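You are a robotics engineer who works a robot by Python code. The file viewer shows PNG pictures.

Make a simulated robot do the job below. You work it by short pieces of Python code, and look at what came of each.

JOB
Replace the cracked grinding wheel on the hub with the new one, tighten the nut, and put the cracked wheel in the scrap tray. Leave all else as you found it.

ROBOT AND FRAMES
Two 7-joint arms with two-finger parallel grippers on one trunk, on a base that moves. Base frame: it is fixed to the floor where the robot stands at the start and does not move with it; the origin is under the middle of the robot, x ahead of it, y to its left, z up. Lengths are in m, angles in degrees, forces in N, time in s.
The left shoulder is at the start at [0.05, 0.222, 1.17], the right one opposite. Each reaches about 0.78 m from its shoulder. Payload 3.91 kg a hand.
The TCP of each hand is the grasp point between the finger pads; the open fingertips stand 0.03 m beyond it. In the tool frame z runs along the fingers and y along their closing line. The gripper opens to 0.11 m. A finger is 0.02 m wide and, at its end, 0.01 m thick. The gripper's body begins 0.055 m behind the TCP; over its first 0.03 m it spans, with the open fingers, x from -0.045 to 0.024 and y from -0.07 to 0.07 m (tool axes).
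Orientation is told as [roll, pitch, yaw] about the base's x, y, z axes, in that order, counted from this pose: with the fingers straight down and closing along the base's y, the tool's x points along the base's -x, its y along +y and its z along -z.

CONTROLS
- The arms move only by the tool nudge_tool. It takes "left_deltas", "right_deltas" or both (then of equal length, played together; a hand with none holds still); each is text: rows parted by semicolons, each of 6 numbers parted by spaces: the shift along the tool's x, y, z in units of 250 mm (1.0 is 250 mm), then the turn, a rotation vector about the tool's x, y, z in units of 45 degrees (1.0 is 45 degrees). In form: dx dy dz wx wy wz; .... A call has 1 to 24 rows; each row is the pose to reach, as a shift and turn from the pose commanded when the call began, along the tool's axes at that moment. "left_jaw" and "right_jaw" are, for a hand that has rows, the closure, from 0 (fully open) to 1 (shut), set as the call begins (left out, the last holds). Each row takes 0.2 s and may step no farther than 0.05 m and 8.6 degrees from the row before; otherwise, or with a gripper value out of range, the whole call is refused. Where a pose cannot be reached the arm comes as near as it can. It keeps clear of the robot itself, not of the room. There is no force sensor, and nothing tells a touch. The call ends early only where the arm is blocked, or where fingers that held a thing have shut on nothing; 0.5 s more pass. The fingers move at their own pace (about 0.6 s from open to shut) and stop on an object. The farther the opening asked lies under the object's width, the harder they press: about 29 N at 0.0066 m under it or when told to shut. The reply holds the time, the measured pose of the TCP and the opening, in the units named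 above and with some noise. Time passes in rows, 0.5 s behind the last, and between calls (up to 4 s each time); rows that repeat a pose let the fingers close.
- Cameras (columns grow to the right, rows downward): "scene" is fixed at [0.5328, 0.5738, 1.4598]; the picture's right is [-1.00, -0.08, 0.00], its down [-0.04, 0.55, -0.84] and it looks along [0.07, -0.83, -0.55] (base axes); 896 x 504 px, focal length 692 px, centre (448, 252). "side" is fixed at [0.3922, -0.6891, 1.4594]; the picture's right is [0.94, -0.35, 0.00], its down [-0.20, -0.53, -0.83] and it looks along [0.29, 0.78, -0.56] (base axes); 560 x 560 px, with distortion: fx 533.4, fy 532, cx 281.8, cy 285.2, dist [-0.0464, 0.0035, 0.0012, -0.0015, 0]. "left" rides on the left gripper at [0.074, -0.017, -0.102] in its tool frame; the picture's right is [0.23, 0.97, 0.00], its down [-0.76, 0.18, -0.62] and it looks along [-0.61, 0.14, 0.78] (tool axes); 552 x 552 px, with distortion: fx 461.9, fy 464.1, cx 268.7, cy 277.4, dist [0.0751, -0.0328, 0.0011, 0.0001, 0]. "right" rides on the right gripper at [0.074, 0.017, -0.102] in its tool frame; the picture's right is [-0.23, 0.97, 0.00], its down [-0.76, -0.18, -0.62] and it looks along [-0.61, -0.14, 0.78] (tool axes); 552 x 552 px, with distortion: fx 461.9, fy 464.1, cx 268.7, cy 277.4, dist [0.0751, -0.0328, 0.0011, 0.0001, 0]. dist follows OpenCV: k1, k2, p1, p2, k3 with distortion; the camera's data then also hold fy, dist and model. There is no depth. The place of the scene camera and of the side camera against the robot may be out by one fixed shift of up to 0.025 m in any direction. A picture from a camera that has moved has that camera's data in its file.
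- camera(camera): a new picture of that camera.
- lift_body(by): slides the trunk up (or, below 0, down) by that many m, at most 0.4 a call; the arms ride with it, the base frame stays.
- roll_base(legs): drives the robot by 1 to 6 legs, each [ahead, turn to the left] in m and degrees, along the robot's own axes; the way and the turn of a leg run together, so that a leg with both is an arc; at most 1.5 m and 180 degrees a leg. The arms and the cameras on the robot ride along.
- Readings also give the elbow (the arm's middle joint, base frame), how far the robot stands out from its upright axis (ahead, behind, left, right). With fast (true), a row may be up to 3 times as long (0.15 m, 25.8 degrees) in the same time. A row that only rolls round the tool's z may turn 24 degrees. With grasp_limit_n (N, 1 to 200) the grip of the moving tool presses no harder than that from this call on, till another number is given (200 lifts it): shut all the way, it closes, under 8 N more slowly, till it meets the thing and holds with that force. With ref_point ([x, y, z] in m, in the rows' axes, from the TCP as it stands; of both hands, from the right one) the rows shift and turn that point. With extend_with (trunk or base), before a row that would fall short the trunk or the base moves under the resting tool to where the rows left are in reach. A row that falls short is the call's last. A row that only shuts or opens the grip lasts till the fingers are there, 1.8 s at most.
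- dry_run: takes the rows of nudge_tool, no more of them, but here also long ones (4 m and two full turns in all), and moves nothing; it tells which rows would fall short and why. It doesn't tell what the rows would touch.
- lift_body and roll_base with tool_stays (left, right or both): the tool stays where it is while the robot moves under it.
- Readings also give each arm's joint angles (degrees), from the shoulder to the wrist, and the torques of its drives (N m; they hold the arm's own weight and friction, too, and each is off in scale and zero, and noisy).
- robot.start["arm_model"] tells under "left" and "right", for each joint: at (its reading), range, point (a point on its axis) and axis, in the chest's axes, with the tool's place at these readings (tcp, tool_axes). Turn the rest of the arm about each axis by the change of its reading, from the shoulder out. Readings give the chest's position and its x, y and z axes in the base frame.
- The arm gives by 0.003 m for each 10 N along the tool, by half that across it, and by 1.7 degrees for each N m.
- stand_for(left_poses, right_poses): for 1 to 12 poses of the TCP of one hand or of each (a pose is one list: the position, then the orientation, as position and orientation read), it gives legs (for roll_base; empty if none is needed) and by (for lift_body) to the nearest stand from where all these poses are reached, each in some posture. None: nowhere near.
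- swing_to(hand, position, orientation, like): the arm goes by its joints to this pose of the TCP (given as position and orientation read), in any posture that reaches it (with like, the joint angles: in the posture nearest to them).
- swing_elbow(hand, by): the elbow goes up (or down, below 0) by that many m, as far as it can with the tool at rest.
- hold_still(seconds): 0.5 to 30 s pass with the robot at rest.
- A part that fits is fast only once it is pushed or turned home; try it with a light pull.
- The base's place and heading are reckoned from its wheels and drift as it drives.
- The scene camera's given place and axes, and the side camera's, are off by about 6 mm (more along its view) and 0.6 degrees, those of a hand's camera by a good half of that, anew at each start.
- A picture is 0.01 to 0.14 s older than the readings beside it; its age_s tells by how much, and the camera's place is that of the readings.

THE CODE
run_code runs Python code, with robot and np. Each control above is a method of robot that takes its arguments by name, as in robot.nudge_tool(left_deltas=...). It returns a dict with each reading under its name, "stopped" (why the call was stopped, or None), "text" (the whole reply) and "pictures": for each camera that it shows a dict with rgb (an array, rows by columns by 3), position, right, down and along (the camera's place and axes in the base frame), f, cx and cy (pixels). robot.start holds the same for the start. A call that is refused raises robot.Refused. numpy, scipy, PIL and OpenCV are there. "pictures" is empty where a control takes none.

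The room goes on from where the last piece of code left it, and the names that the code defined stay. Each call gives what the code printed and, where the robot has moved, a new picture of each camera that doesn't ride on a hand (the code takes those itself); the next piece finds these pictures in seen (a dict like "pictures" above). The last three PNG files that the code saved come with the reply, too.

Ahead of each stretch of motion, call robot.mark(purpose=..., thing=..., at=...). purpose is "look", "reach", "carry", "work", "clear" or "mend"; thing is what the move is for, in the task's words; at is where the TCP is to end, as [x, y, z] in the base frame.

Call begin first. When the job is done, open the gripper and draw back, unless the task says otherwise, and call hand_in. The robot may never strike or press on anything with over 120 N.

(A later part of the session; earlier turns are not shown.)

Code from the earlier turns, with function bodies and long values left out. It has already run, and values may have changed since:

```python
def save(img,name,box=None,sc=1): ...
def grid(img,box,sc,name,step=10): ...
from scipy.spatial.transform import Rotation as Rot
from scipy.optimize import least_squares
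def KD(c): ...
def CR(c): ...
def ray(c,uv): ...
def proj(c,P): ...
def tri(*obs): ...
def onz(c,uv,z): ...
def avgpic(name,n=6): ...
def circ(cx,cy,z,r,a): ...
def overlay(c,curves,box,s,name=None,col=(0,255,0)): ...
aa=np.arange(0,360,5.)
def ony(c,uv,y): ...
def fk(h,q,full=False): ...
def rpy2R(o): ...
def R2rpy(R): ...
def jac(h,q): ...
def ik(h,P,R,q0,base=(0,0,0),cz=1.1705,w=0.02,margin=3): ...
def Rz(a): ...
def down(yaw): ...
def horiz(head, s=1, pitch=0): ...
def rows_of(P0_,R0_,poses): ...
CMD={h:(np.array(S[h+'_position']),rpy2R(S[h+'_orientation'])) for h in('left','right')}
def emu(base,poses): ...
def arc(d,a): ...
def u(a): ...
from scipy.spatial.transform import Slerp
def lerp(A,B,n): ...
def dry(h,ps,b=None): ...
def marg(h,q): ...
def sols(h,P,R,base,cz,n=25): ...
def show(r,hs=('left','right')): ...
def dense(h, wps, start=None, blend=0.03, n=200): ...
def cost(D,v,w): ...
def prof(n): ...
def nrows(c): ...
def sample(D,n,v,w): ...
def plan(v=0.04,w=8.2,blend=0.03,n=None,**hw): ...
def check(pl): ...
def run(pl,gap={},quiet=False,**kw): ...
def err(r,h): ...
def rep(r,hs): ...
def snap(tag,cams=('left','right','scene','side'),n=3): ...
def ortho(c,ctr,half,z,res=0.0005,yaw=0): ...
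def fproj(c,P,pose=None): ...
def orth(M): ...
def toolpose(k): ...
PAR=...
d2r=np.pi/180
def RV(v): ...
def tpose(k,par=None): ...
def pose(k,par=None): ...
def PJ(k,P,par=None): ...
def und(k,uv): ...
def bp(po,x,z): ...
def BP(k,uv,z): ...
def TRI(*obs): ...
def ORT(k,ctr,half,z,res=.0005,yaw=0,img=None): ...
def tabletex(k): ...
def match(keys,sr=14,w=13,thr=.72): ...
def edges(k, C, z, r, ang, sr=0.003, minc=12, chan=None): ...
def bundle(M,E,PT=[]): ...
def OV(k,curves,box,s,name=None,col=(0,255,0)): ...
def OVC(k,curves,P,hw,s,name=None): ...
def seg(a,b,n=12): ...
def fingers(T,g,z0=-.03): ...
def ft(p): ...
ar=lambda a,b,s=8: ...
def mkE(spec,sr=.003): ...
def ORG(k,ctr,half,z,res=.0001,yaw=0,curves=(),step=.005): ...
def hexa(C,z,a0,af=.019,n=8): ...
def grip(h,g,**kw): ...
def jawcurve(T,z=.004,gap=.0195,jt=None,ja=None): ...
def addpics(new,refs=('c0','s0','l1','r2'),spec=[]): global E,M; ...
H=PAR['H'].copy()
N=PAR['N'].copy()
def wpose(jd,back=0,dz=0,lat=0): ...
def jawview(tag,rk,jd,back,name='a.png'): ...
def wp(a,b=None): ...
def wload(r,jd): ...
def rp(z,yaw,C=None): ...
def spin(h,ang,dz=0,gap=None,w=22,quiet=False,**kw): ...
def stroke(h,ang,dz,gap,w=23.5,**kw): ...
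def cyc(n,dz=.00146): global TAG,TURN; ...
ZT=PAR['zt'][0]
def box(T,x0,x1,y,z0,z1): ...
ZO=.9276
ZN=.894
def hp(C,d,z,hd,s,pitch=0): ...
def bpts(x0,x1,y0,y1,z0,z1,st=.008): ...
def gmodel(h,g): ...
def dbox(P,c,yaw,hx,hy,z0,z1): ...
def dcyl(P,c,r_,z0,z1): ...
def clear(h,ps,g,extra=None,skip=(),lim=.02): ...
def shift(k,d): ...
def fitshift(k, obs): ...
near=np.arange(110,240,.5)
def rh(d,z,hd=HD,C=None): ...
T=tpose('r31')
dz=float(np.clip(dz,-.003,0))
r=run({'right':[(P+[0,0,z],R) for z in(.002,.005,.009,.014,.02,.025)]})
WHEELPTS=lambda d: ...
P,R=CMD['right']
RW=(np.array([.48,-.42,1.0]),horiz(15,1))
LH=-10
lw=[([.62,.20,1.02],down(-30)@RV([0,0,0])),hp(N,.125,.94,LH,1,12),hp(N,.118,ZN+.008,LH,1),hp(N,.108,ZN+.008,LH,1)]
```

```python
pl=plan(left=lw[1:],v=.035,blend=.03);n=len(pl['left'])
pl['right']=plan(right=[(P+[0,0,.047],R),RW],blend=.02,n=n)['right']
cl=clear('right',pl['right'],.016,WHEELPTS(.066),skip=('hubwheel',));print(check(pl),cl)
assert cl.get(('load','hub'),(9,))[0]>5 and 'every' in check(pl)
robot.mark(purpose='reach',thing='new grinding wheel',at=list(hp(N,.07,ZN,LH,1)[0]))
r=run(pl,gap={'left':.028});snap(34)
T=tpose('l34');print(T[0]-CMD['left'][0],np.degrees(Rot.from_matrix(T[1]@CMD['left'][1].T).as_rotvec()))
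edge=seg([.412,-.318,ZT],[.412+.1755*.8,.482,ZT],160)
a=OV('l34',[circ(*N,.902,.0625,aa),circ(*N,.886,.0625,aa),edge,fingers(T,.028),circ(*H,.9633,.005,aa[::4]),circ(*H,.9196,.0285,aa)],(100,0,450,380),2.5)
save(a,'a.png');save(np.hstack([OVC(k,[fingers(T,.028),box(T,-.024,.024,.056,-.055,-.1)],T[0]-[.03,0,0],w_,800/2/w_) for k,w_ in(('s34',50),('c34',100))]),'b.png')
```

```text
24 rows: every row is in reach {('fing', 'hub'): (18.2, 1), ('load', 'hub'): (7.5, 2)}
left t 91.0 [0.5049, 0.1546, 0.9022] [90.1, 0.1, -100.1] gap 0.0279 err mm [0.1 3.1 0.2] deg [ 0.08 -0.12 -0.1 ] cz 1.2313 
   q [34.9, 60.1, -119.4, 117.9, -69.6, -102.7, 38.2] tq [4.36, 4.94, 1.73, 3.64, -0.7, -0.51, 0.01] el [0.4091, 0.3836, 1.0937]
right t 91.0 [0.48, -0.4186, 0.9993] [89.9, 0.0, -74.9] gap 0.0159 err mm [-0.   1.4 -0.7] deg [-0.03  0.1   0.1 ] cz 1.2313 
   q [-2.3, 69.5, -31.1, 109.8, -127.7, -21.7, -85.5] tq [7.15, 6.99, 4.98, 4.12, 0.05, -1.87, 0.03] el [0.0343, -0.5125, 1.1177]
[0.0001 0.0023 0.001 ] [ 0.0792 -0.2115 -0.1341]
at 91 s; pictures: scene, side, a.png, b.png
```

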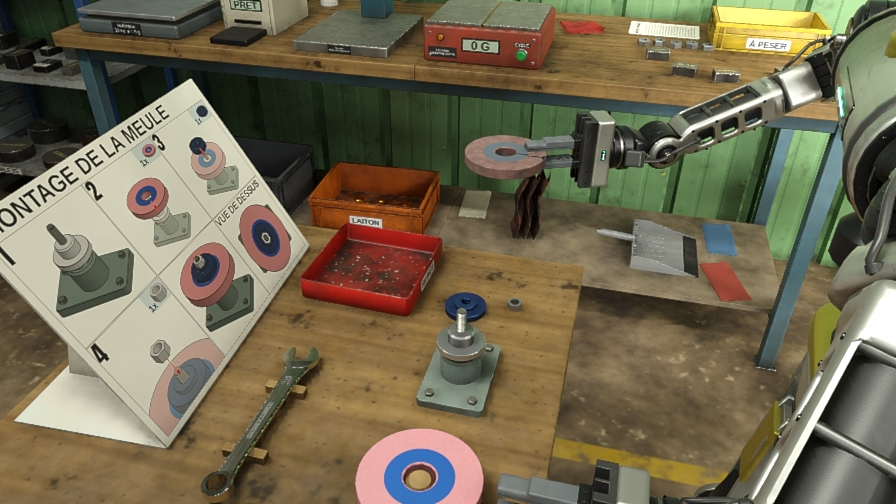

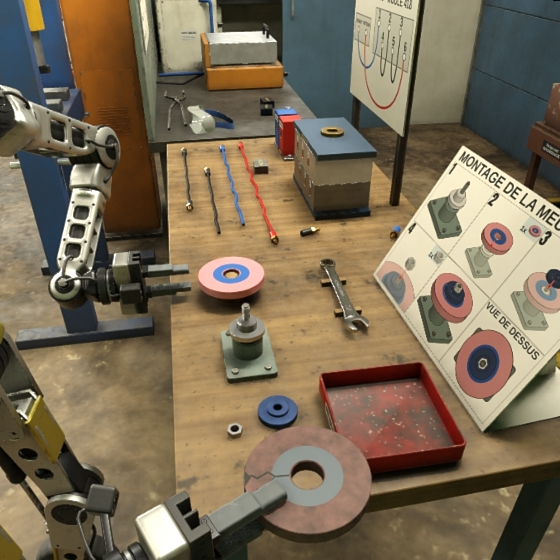

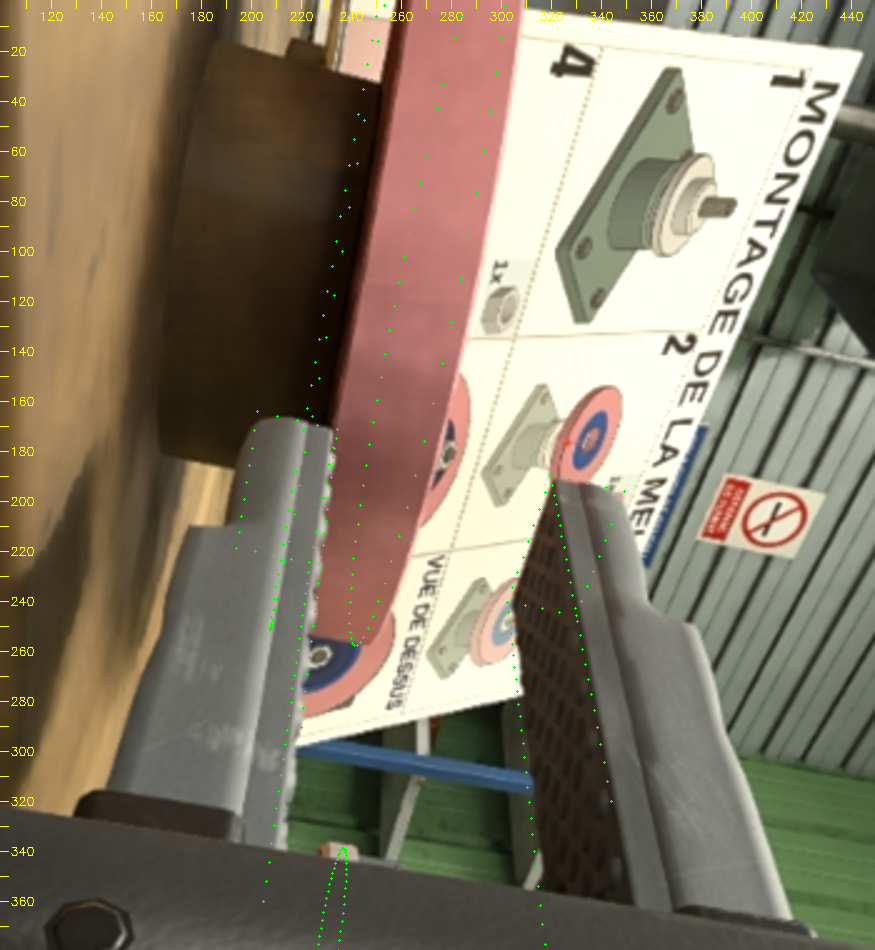

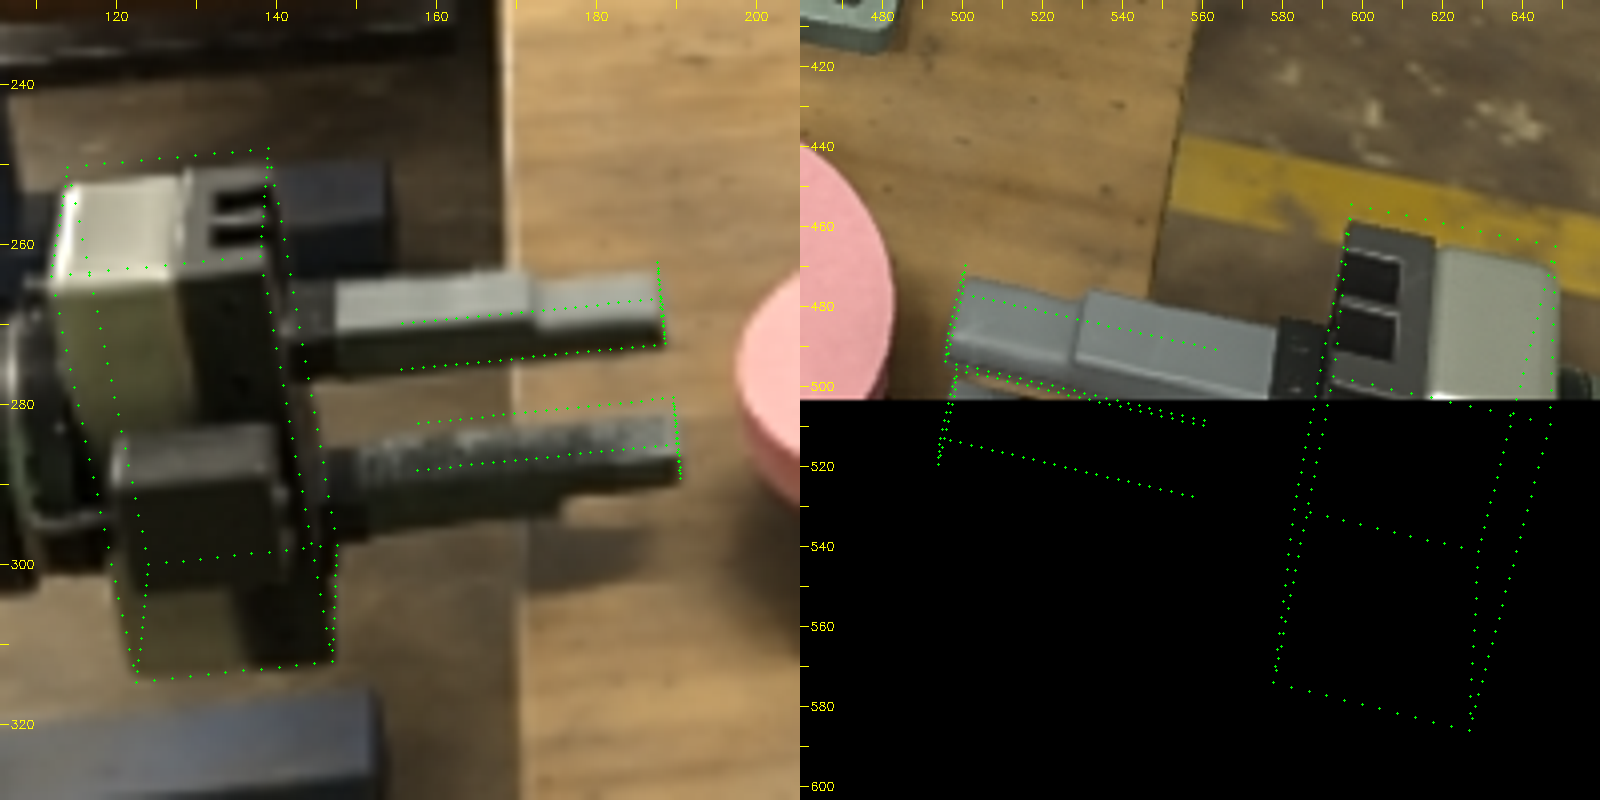

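```python
near=np.arange(80,225,.5)
print(fitshift('l34',[(circ(*N,.902,.0625,near),(308,10)),(circ(*N,.902,.0625,near),(292.5,100)),(circ(*N,.902,.0625,near),(271,200)),(circ(*N,.886,.0625,near),(260,10)),(circ(*N,.886,.0625,near),(244.5,100)),(circ(*N,.902,.0625,np.array([224.5])),(247,257.5))]))
T=tpose('l34');print(T[0]-CMD['left'][0],T[1].T@([*N,ZN]-T[0]))
o,Rc=pose('l34')
for uv in((215,24),(180,184)):
    d=Rc@und('l34',uv)[0];d2=d[:2]/np.linalg.norm(d[:2]);e=N-o[:2];print('stand',d2[0]*e[1]-d2[1]*e[0])
for uv in((556,420),(546,492)):
    p=BP('c34',uv,ZT);print('edge dist',(N-p[:2])@u(-10))
cur=[circ(*H,.9196,.0285,aa),circ(*H,.9196,.0157,aa[::2]),circ(*H,.934,.015,aa[::2]),circ(*H,.9633,.005,aa[::4])]
save(np.hstack([OVC('c34',cur,[*H,.935],36,11),OVC('s34',cur,[*H,.935],36,11)]),'a.png')
save(np.hstack([OVC(k,[fingers(T,.028),box(T,-.024,.024,.056,-.055,-.1)],T[0]-[.0,0,0],w_,800/2/w_) for k,w_ in(('s34',40),('c34',50))]),'b.png')
OV('r33',[],(140,80,260,250),6,'c.png');
```

```text
(array([-0.0011,  0.0003, -0.0026]), array([-0.3, -0.8,  1. ,  0.1,  0.1, -0.2,  0.1, -0.4,  0.1, -0.9]))
[-0.001   0.0026 -0.0017] [-0.0022 -0.0067  0.1094]
stand -0.03396767544120248
stand 0.03479494448676812
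edge dist 0.11860433270894673
edge dist 0.12135720859455623
at 91 s; pictures: a.png, b.png, c.png
```

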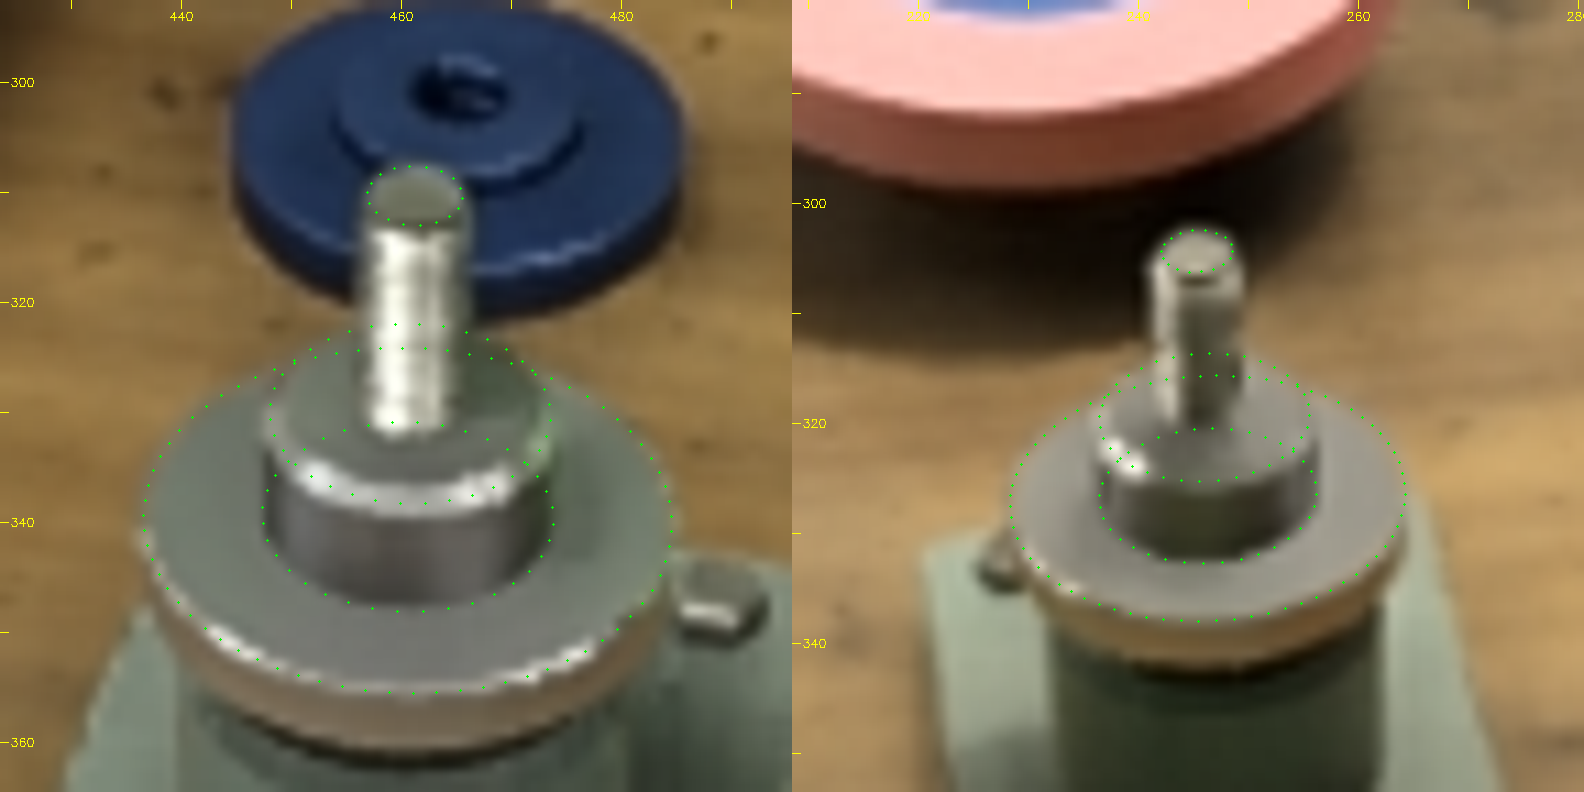

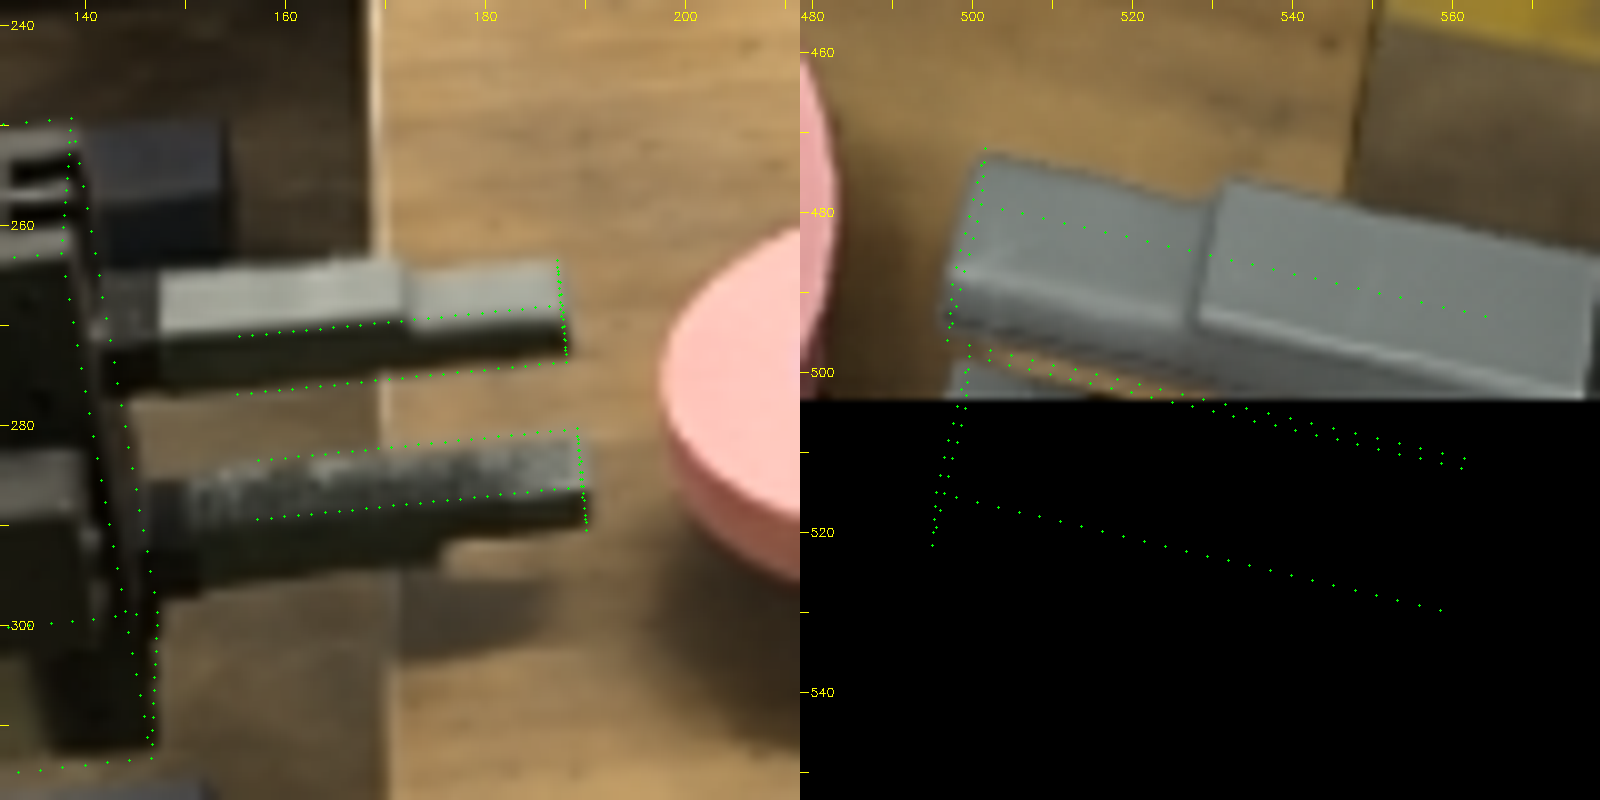

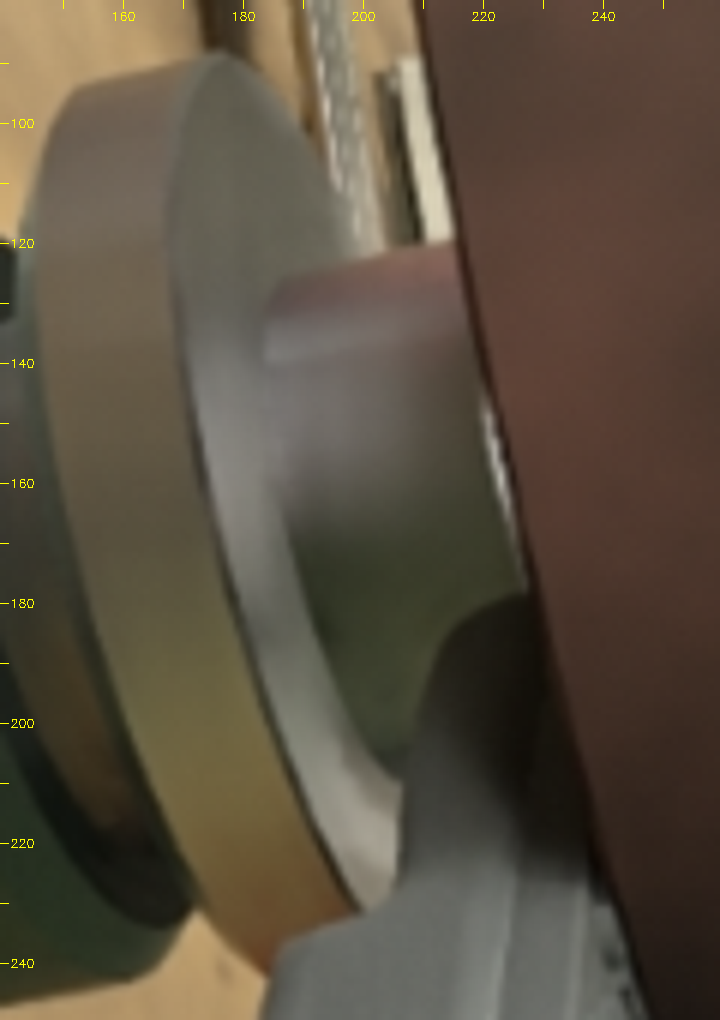

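```python
OFFL=np.array([0,.0026,-.0014])
def lh(C,d,z,hd):
    p,R=hp(C,d,z,hd,1);return (p-OFFL,R)
r=run({'left':[lh(N,d,z,LH) for d,z in((.105,ZN+.003),(.098,ZN+.0003),(.088,ZN),(.078,ZN),(.072,ZN),(.0697,ZN))]});snap(35,('left','side','scene'))
shift('l35',np.array([0,.0003,-.0024]));T=tpose('l35');print(T[0]-CMD['left'][0],np.degrees(Rot.from_matrix(T[1]@CMD['left'][1].T).as_rotvec()),T[1].T@([*N,ZN]-T[0]))
OV('l35',[circ(*N,.902,.0625,aa),circ(*N,.886,.0625,aa),fingers(T,.028)],(130,0,450,340),3,'a.png')
save(np.hstack([OVC(k,[fingers(T,.028),box(T,-.024,.024,.056,-.055,-.1)],T[0]-[.02,0,0],w_,800/2/w_) for k,w_ in(('s35',40),('c35',50))]),'b.png')
```

```text
left t 93.2 [0.5428, 0.144, 0.8939] [90.1, 0.2, -100.1] gap 0.0279 err mm [ 0.3  1.8 -1.5] deg [ 0.18 -0.13 -0.1 ] cz 1.2309 
   q [34.5, 59.5, -112.1, 114.0, -66.3, -95.7, 38.9] tq [5.15, 3.87, 2.5, 3.36, -0.81, -0.58, 0.0] el [0.4127, 0.3851, 1.0915]
[-0.0003  0.0011 -0.0041] [ 0.1874 -0.1365 -0.1096] [0.0017 0.0026 0.0697]
at 93 s; pictures: scene, side, a.png, b.png
```

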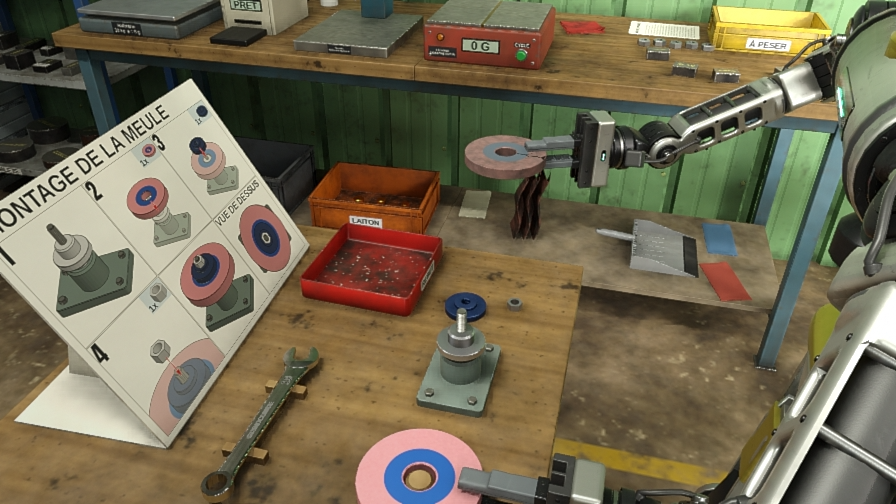

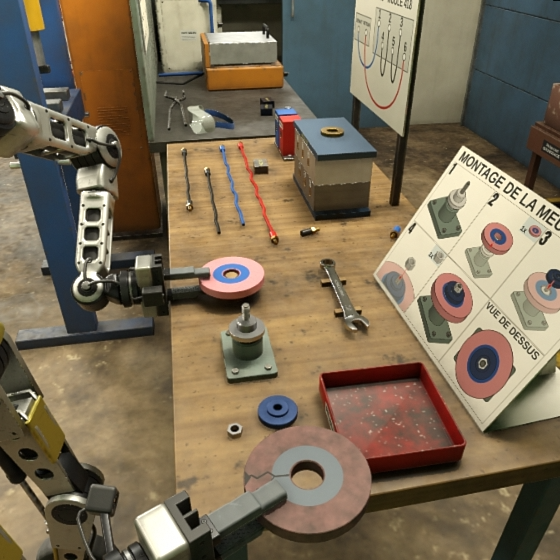

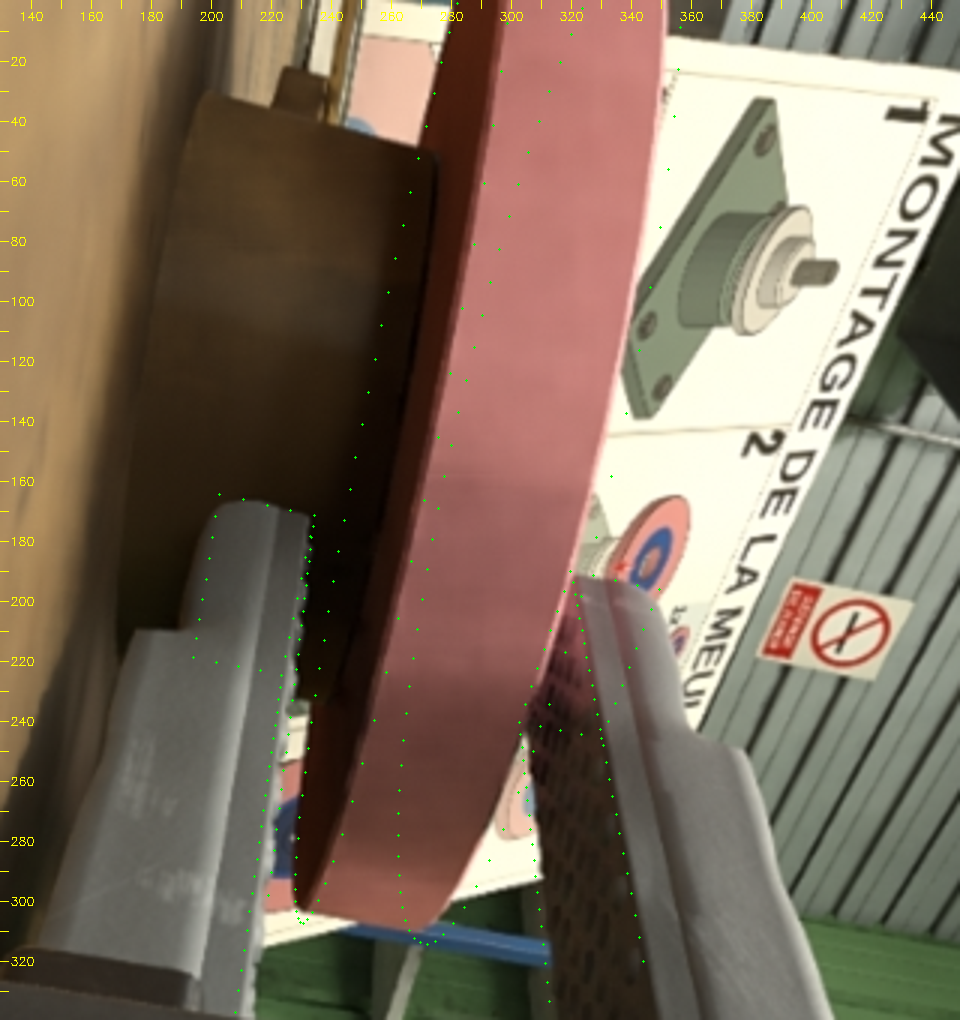

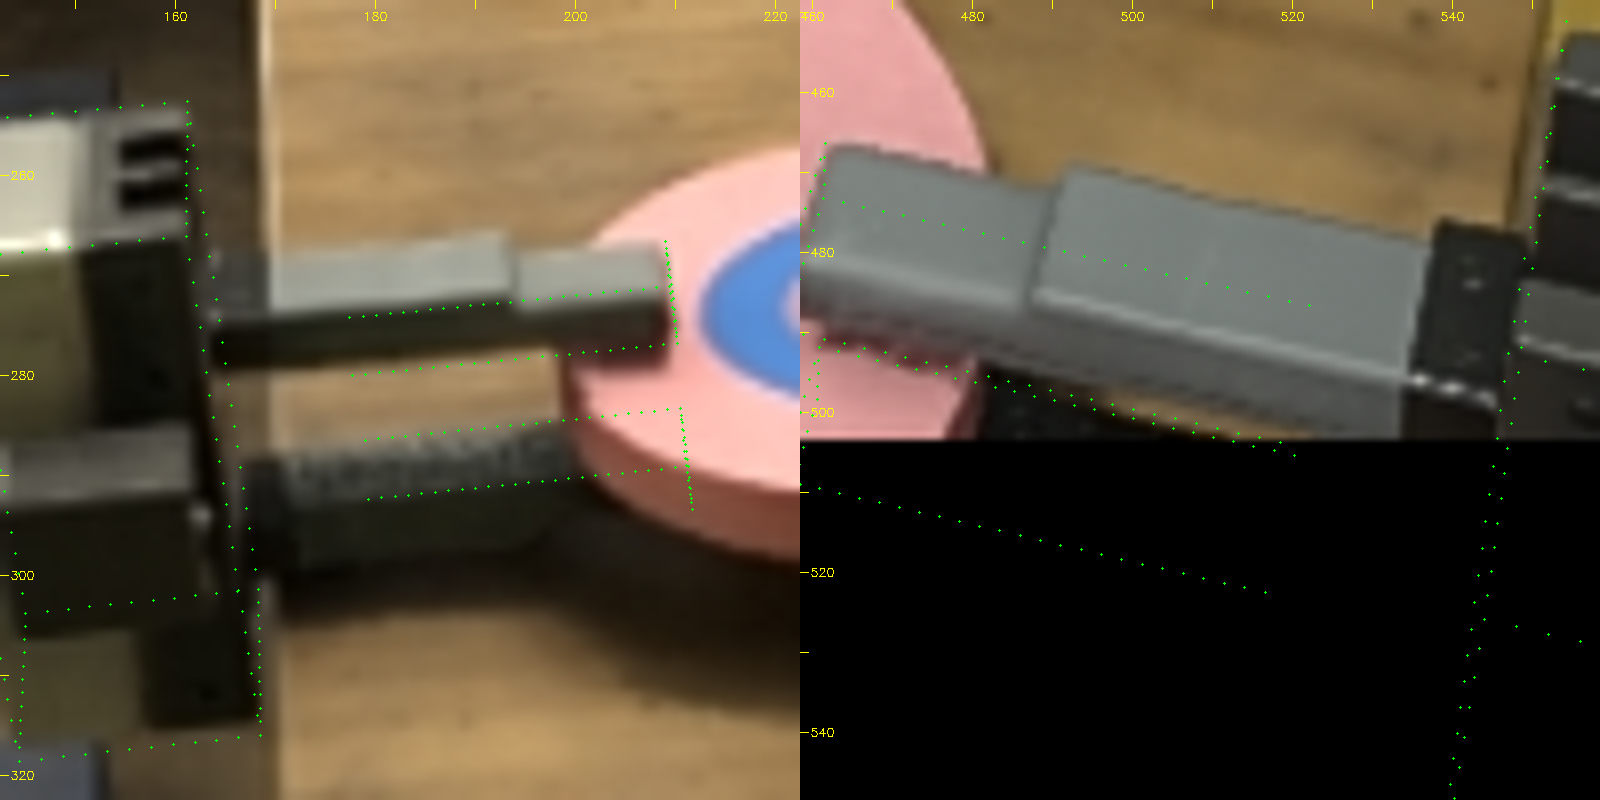

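```python
P,R=CMD['left'];P=P+[0,0,.0019]
r=run({'left':[(P,R),(P,R)]},gap={'left':0});snap(36,('left','side','scene'))
assert .013<r['left_finger_gap']<.0175
HD2=-35
pl=plan(left=[(P+[0,0,.05],R),lh(N*.62+H*.38,.0705,.988,-20),lh(H,.0705,.988,HD2),lh(H,.0705,.979,HD2)],v=.02,w=4,blend=.025)
cl=clear('left',pl['left'],.016,WHEELPTS(.0705),skip=('hubwheel','new'));ck=check(pl);print(ck,cl)
print(np.array([p-P for p,_ in pl['left'][:3]]))
assert cl.get(('load','hub'),(9,))[0]>6 and 'every' in ck
robot.mark(purpose='carry',thing='new grinding wheel',at=list(hp(H,.07,ZO,HD2,1)[0]))
pl['left']=[(P+[0,0,.003],R)]+pl['left']
r=run(pl);snap(37,('left','side','scene'))
save(np.hstack([OV(k,[],(100,0,420,340),2.5) for k in('l36','l37')]),'a.png')
```

```text
left t 94.0 [0.5427, 0.1439, 0.8968] [90.1, 0.2, -100.1] gap 0.0157 err mm [ 0.2  1.7 -0.5] deg [ 0.18 -0.13 -0.1 ] cz 1.2309 
   q [34.6, 59.8, -112.0, 114.4, -66.3, -95.6, 38.7] tq [5.44, 4.4, 2.77, 2.8, -0.92, -0.74, 0.07] el [0.4097, 0.3822, 1.0888]
13 rows: every row is in reach {('fing', 'table'): (17.4, 1), ('fing', 'stand'): (9.3, 1), ('body', 'table'): (6.4, 1), ('load', 'stand'): (6.5, 1), ('load', 'hub'): (11.6, 13)}
[[ 0.     -0.      0.0097]
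 [-0.     -0.      0.0292]
 [-0.0004 -0.0029  0.0483]]
left t 97.3 [0.5263, -0.017, 0.9809] [90.0, 0.2, -125.0] gap 0.0158 err mm [0.5 0.1 0.5] deg [ 0.16 -0.11 -0.  ] cz 1.2329 
   q [46.8, 52.8, -109.8, 128.6, -63.0, -76.0, 20.0] tq [9.47, 2.11, 5.11, 5.24, -1.77, -0.57, 0.04] el [0.4547, 0.3467, 1.0911]
at 97 s; pictures: scene, side, a.png
```

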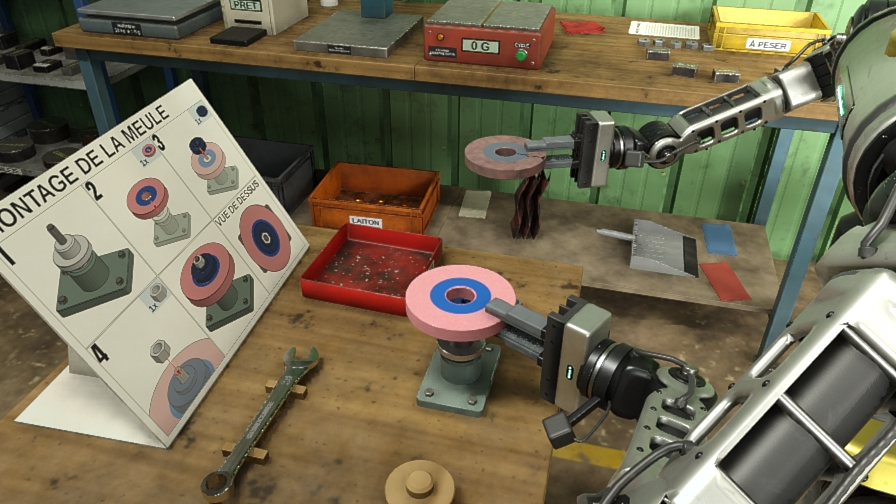

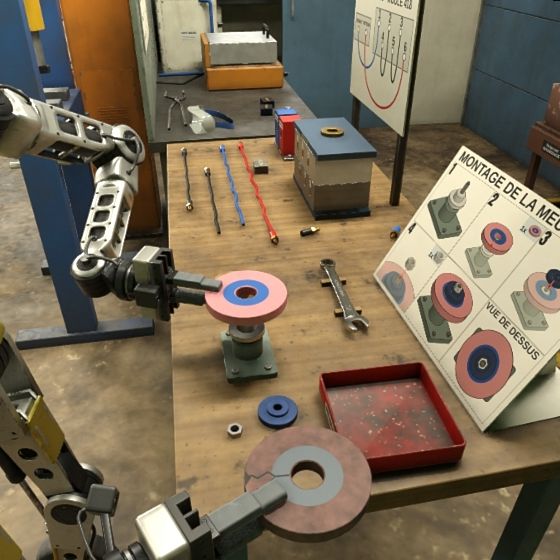

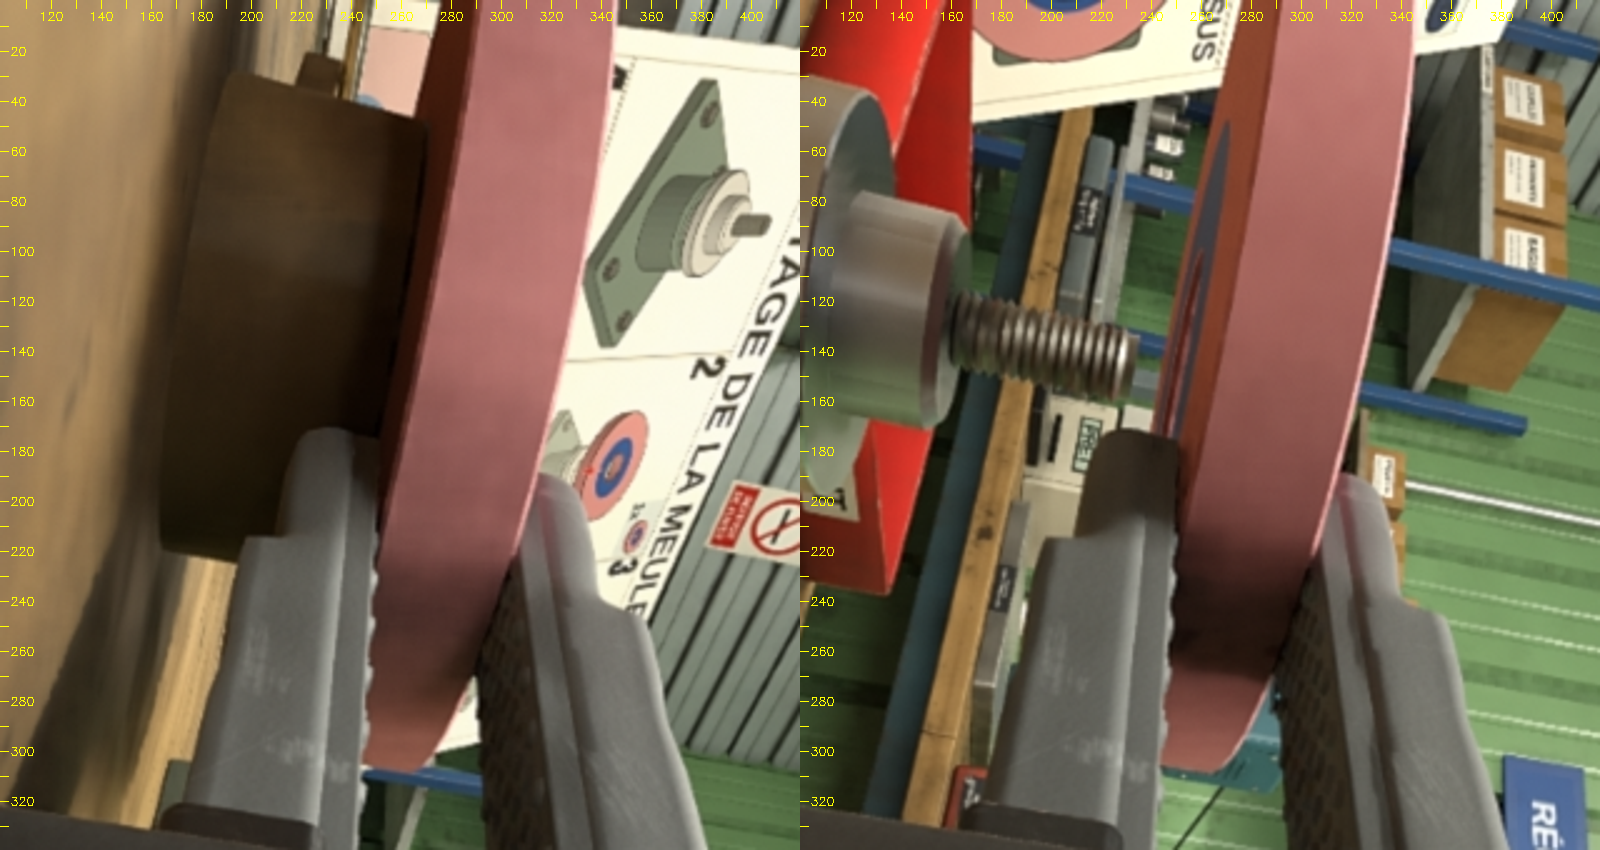

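```python
def wheelfit(ks,C0,z0,skip=(120,170),tilt=True):
    x=np.array([*C0,z0,0,0]);ang=np.array([a for a in np.arange(0,360,4.) if not skip[0]<a<skip[1]])
    for sr in(.005,.0025,.002):
        D=[(pose(k),edges(k,x[:2],x[2],r_,ang,sr,minc=8),r_) for k in ks for r_ in(PAR['rw'][0],PAR['rl'][0])]
        def f(x):
            n=np.array([x[3],x[4],1]);o=[]
            for po,e,r_ in D:
                d=e@po[1].T;p=po[0]+d*(((x[:3]-po[0])@n)/(d@n))[:,None];o.append(np.linalg.norm(p-x[:3],axis=1)-r_)
            return np.r_[np.concatenate(o),x[3:]*(0 if tilt else 10)]
        s=least_squares(f,x,loss='cauchy',f_scale=.0003,x_scale=.001);x=s.x
    return x,np.median(abs(s.fun))
def wf(ks,z0,C=None,**kw):
    C=H if C is None else C
    x,e=wheelfit(ks,C,z0,**kw);print(ks,'off mm',((x[:2]-C)*1000).round(2),'top',x[2].round(4),'lean deg',np.degrees(x[3:]).round(2),'res',round(e*1000,2));return x
xo=wf(('c0','s0'),.9356,skip=(0,0));xn=wf(('c0','s0'),.902,N,skip=(0,0));x=wf(('c37','s37'),.985)
cur=[circ(*x[:3],.0623,aa),circ(*x[:3],.0347,aa),circ(*x[:3],.016,aa[::2])]
save(np.hstack([OVC('c37',cur,x[:3],66,6),OVC('s37',cur,x[:3],44,9)]),'a.png')
```

```text
('c0', 's0') off mm [ 0.05 -0.06] top 0.9357 lean deg [-0.02  0.  ] res 0.21
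('c0', 's0') off mm [-0.04 -0.03] top 0.902 lean deg [ 0.03 -0.04] res 0.13
('c37', 's37') off mm [1.57 0.66] top 0.9859 lean deg [ 0.02 -0.18] res 0.16
at 97 s; pictures: a.png
```

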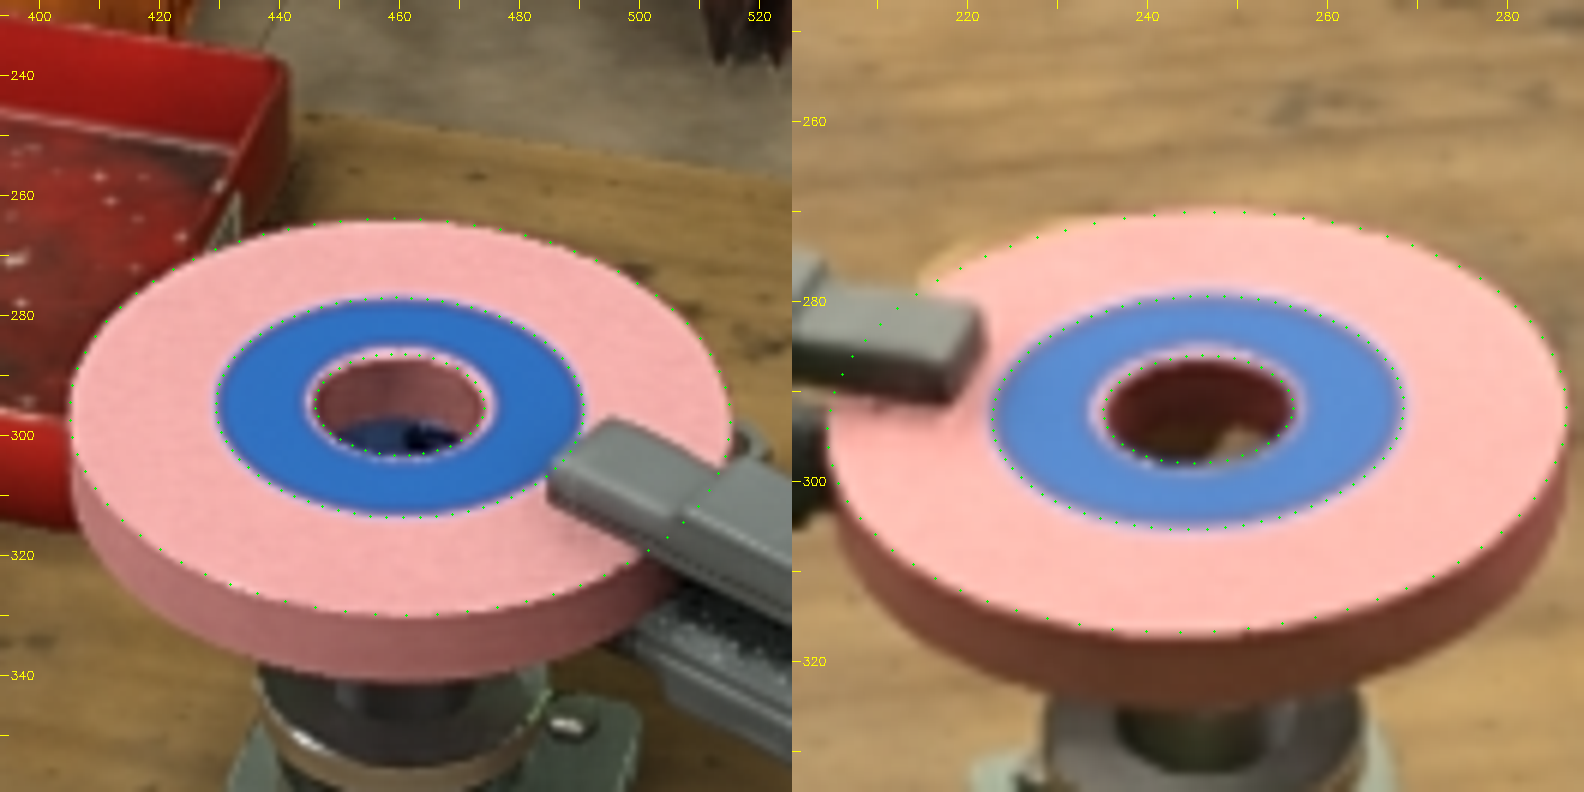

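```python
P,R=CMD['left'];d=np.r_[H-x[:2],.953-x[2]]
r=run(plan(left=[(P+d,R)],v=.011));snap(38,('left','side','scene'))
x=wf(('c38','s38'),.953)
OV('l38',[],(100,0,420,340),2.5,'a.png');
```

```text
left t 98.8 [0.5247, -0.0164, 0.9478] [90.0, 0.2, -125.0] gap 0.0158 err mm [0.5 1.4 0.3] deg [ 0.16 -0.11 -0.  ] cz 1.2307 
   q [45.0, 50.0, -112.0, 122.3, -66.1, -77.2, 24.3] tq [8.91, 1.4, 5.23, 4.45, -1.7, -0.69, 0.04] el [0.4513, 0.3353, 1.0797]
('c38', 's38') off mm [-0.31  1.24] top 0.9534 lean deg [ 0.03 -0.15] res 0.14
at 99 s; pictures: scene, side, a.png
```

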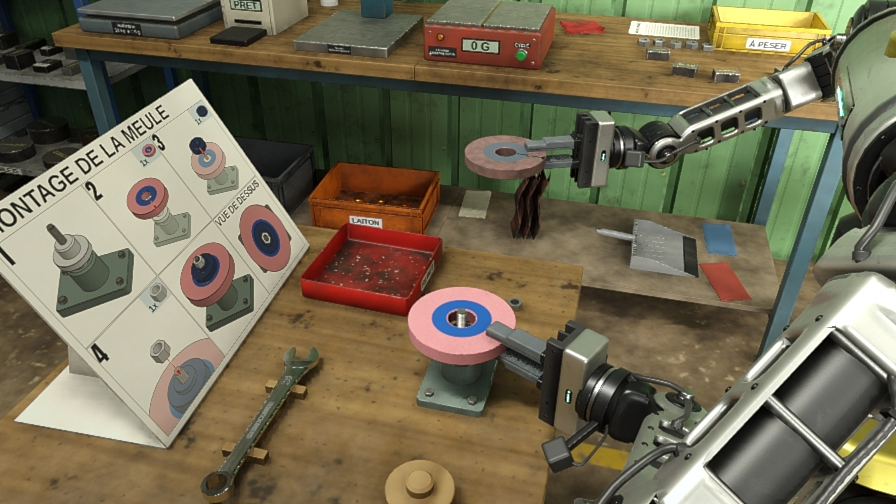

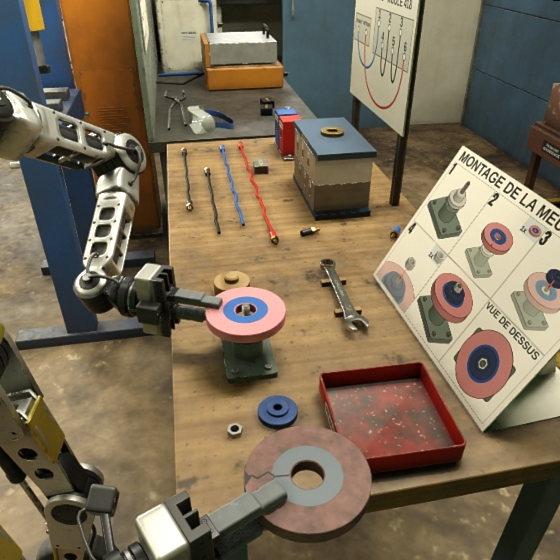

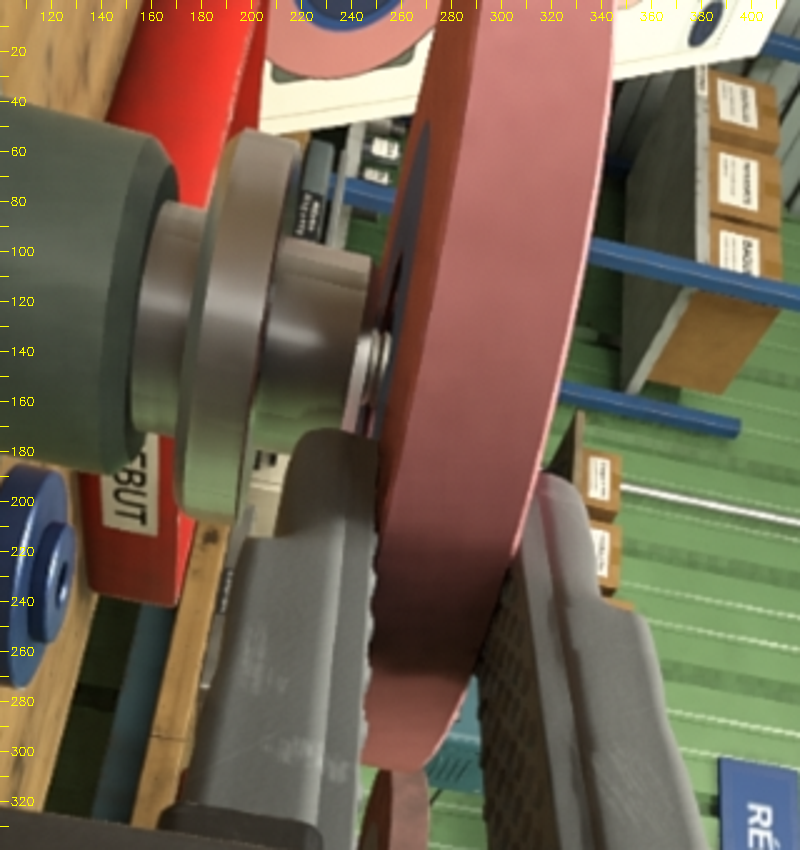

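```python
P,R=CMD['left'];P1=P+np.r_[H-x[:2],0];top0=x[2]
r=run({'left':[(P1-[0,0,z],R) for z in(.001,.0025,.0045,.0065,.009)]});snap(39,('left','side','scene'))
x=wf(('c39','s39'),top0-.009)
if x[2]<top0-.0075 and np.linalg.norm(x[:2]-H)<.0008:
    dzz=top0-.9356+.0008
    r=run({'left':[(P1-[0,0,z],R) for z in(.012,.015,dzz-.001,dzz)]});snap(40,('left','side','scene'))
    x=wf(('c40','s40'),.936)
    OV('l40',[],(100,0,420,340),2.5,'a.png')
else: OV('l39',[],(100,0,420,340),2.5,'a.png')
```

```text
left t 100.1 [0.5249, -0.0183, 0.9388] [90.0, 0.2, -125.0] gap 0.0158 err mm [0.4 0.7 0.3] deg [ 0.16 -0.11 -0.  ] cz 1.2307 
   q [44.1, 49.0, -111.9, 120.3, -66.7, -77.3, 25.3] tq [9.26, 1.27, 4.95, 4.7, -1.74, -0.69, 0.05] el [0.4524, 0.3311, 1.076]
('c39', 's39') off mm [-0.12 -0.57] top 0.9443 lean deg [ 0.02 -0.16] res 0.15
left t 101.0 [0.5243, -0.0185, 0.9304] [90.3, 0.2, -124.7] gap 0.0158 err mm [-0.2  0.5  1.5] deg [-0.01 -0.36  0.3 ] cz 1.2307 
   q [42.9, 47.8, -111.7, 118.2, -67.7, -77.9, 26.4] tq [7.28, 1.39, 3.4, 4.46, -1.49, 0.14, -0.01] el [0.4497, 0.3298, 1.0713]
('c40', 's40') off mm [-0.33 -0.57] top 0.9361 lean deg [-0.08 -0.05] res 0.16
at 101 s; pictures: scene, side, a.png
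```

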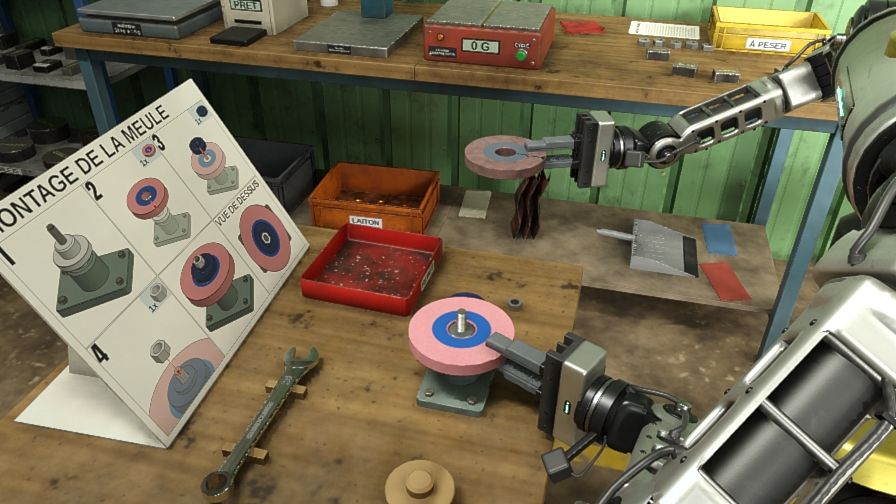

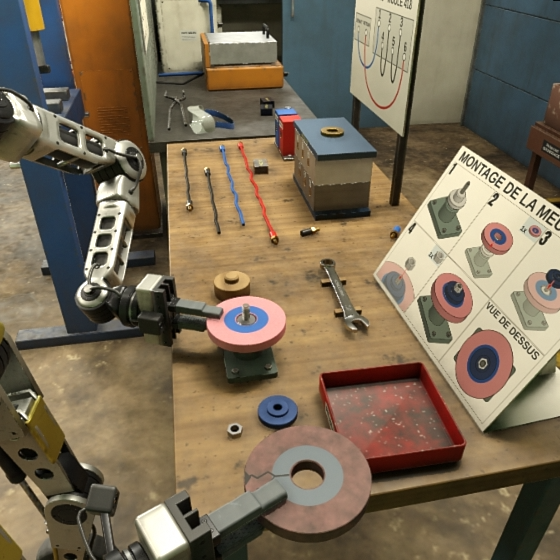

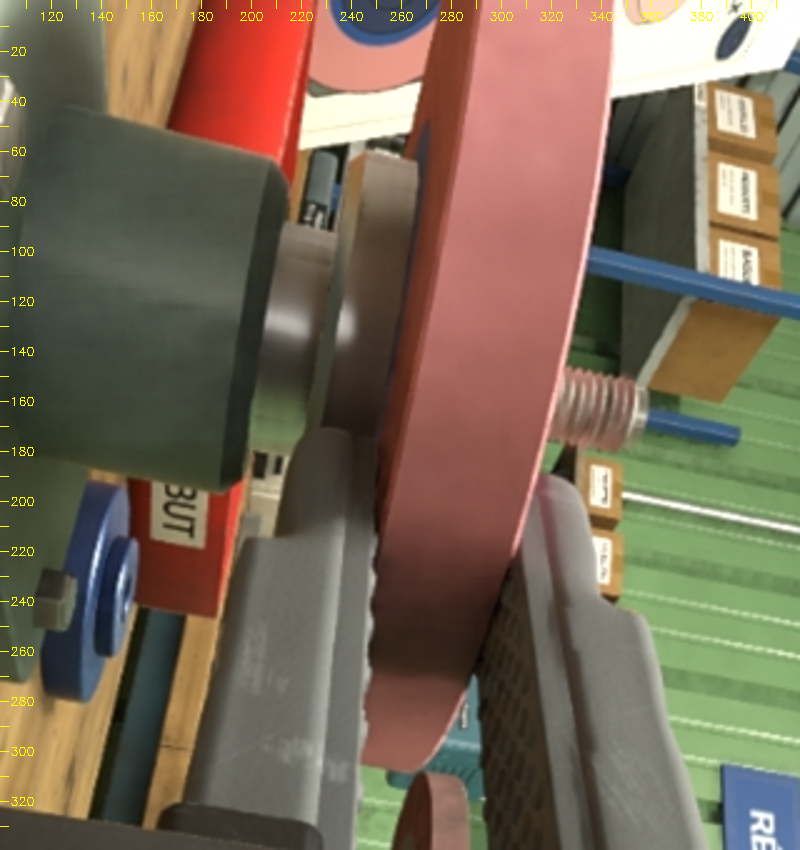

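```python
FLP=BP('r29',(276,221),ZT+.0143)[:2];NUTP=BP('r25',(277.7,213),ZT+.0105)[:2];print(FLP,NUTP,TRI(('c34',(465.3,301)),('s34',(277.7,407.5))),TRI(('c34',(515,301.5)),('s34',(234.5,428))))
P,R=CMD['left']
OFFL=np.array([.0005,.0005,0])
def lp(C,z,yaw): return (np.array([*C,z])-OFFL,down(yaw))
b1=P-np.r_[.045*u(HD2),0]
Rm=Slerp([0,1],Rot.from_matrix([R,down(-145)]))
pl=plan(left=[(b1,R),([.50,-.04,.985],Rm(.12).as_matrix()),([.575,-.15,.995],Rm(.55).as_matrix()),lp(FLP,.975,-145),lp(FLP,.925,-145)],v=.032,blend=.022)
print(check(pl),clear('left',pl['left'],.034,skip=('new',)),clear('left',pl['left'],.076,skip=('new',)))
```

```text
[ 0.586  -0.1921] [ 0.5162 -0.204 ] (array([ 0.5856, -0.1929,  0.8723]), [0.1, 0.2]) (array([ 0.5167, -0.204 ,  0.8679]), [0.4, 0.8])
17 rows: every row is in reach {('fing', 'hubwheel'): (2.0, 4), ('fing', 'hub'): (14.0, 1), ('body', 'table'): (13.8, 1)} {('fing', 'table'): (15.8, 1), ('fing', 'hub'): (5.8, 1), ('body', 'table'): (13.8, 1), ('fing', 'hubwheel'): (-4.8, 5)}
at 101 s; pictures: scene, side
```

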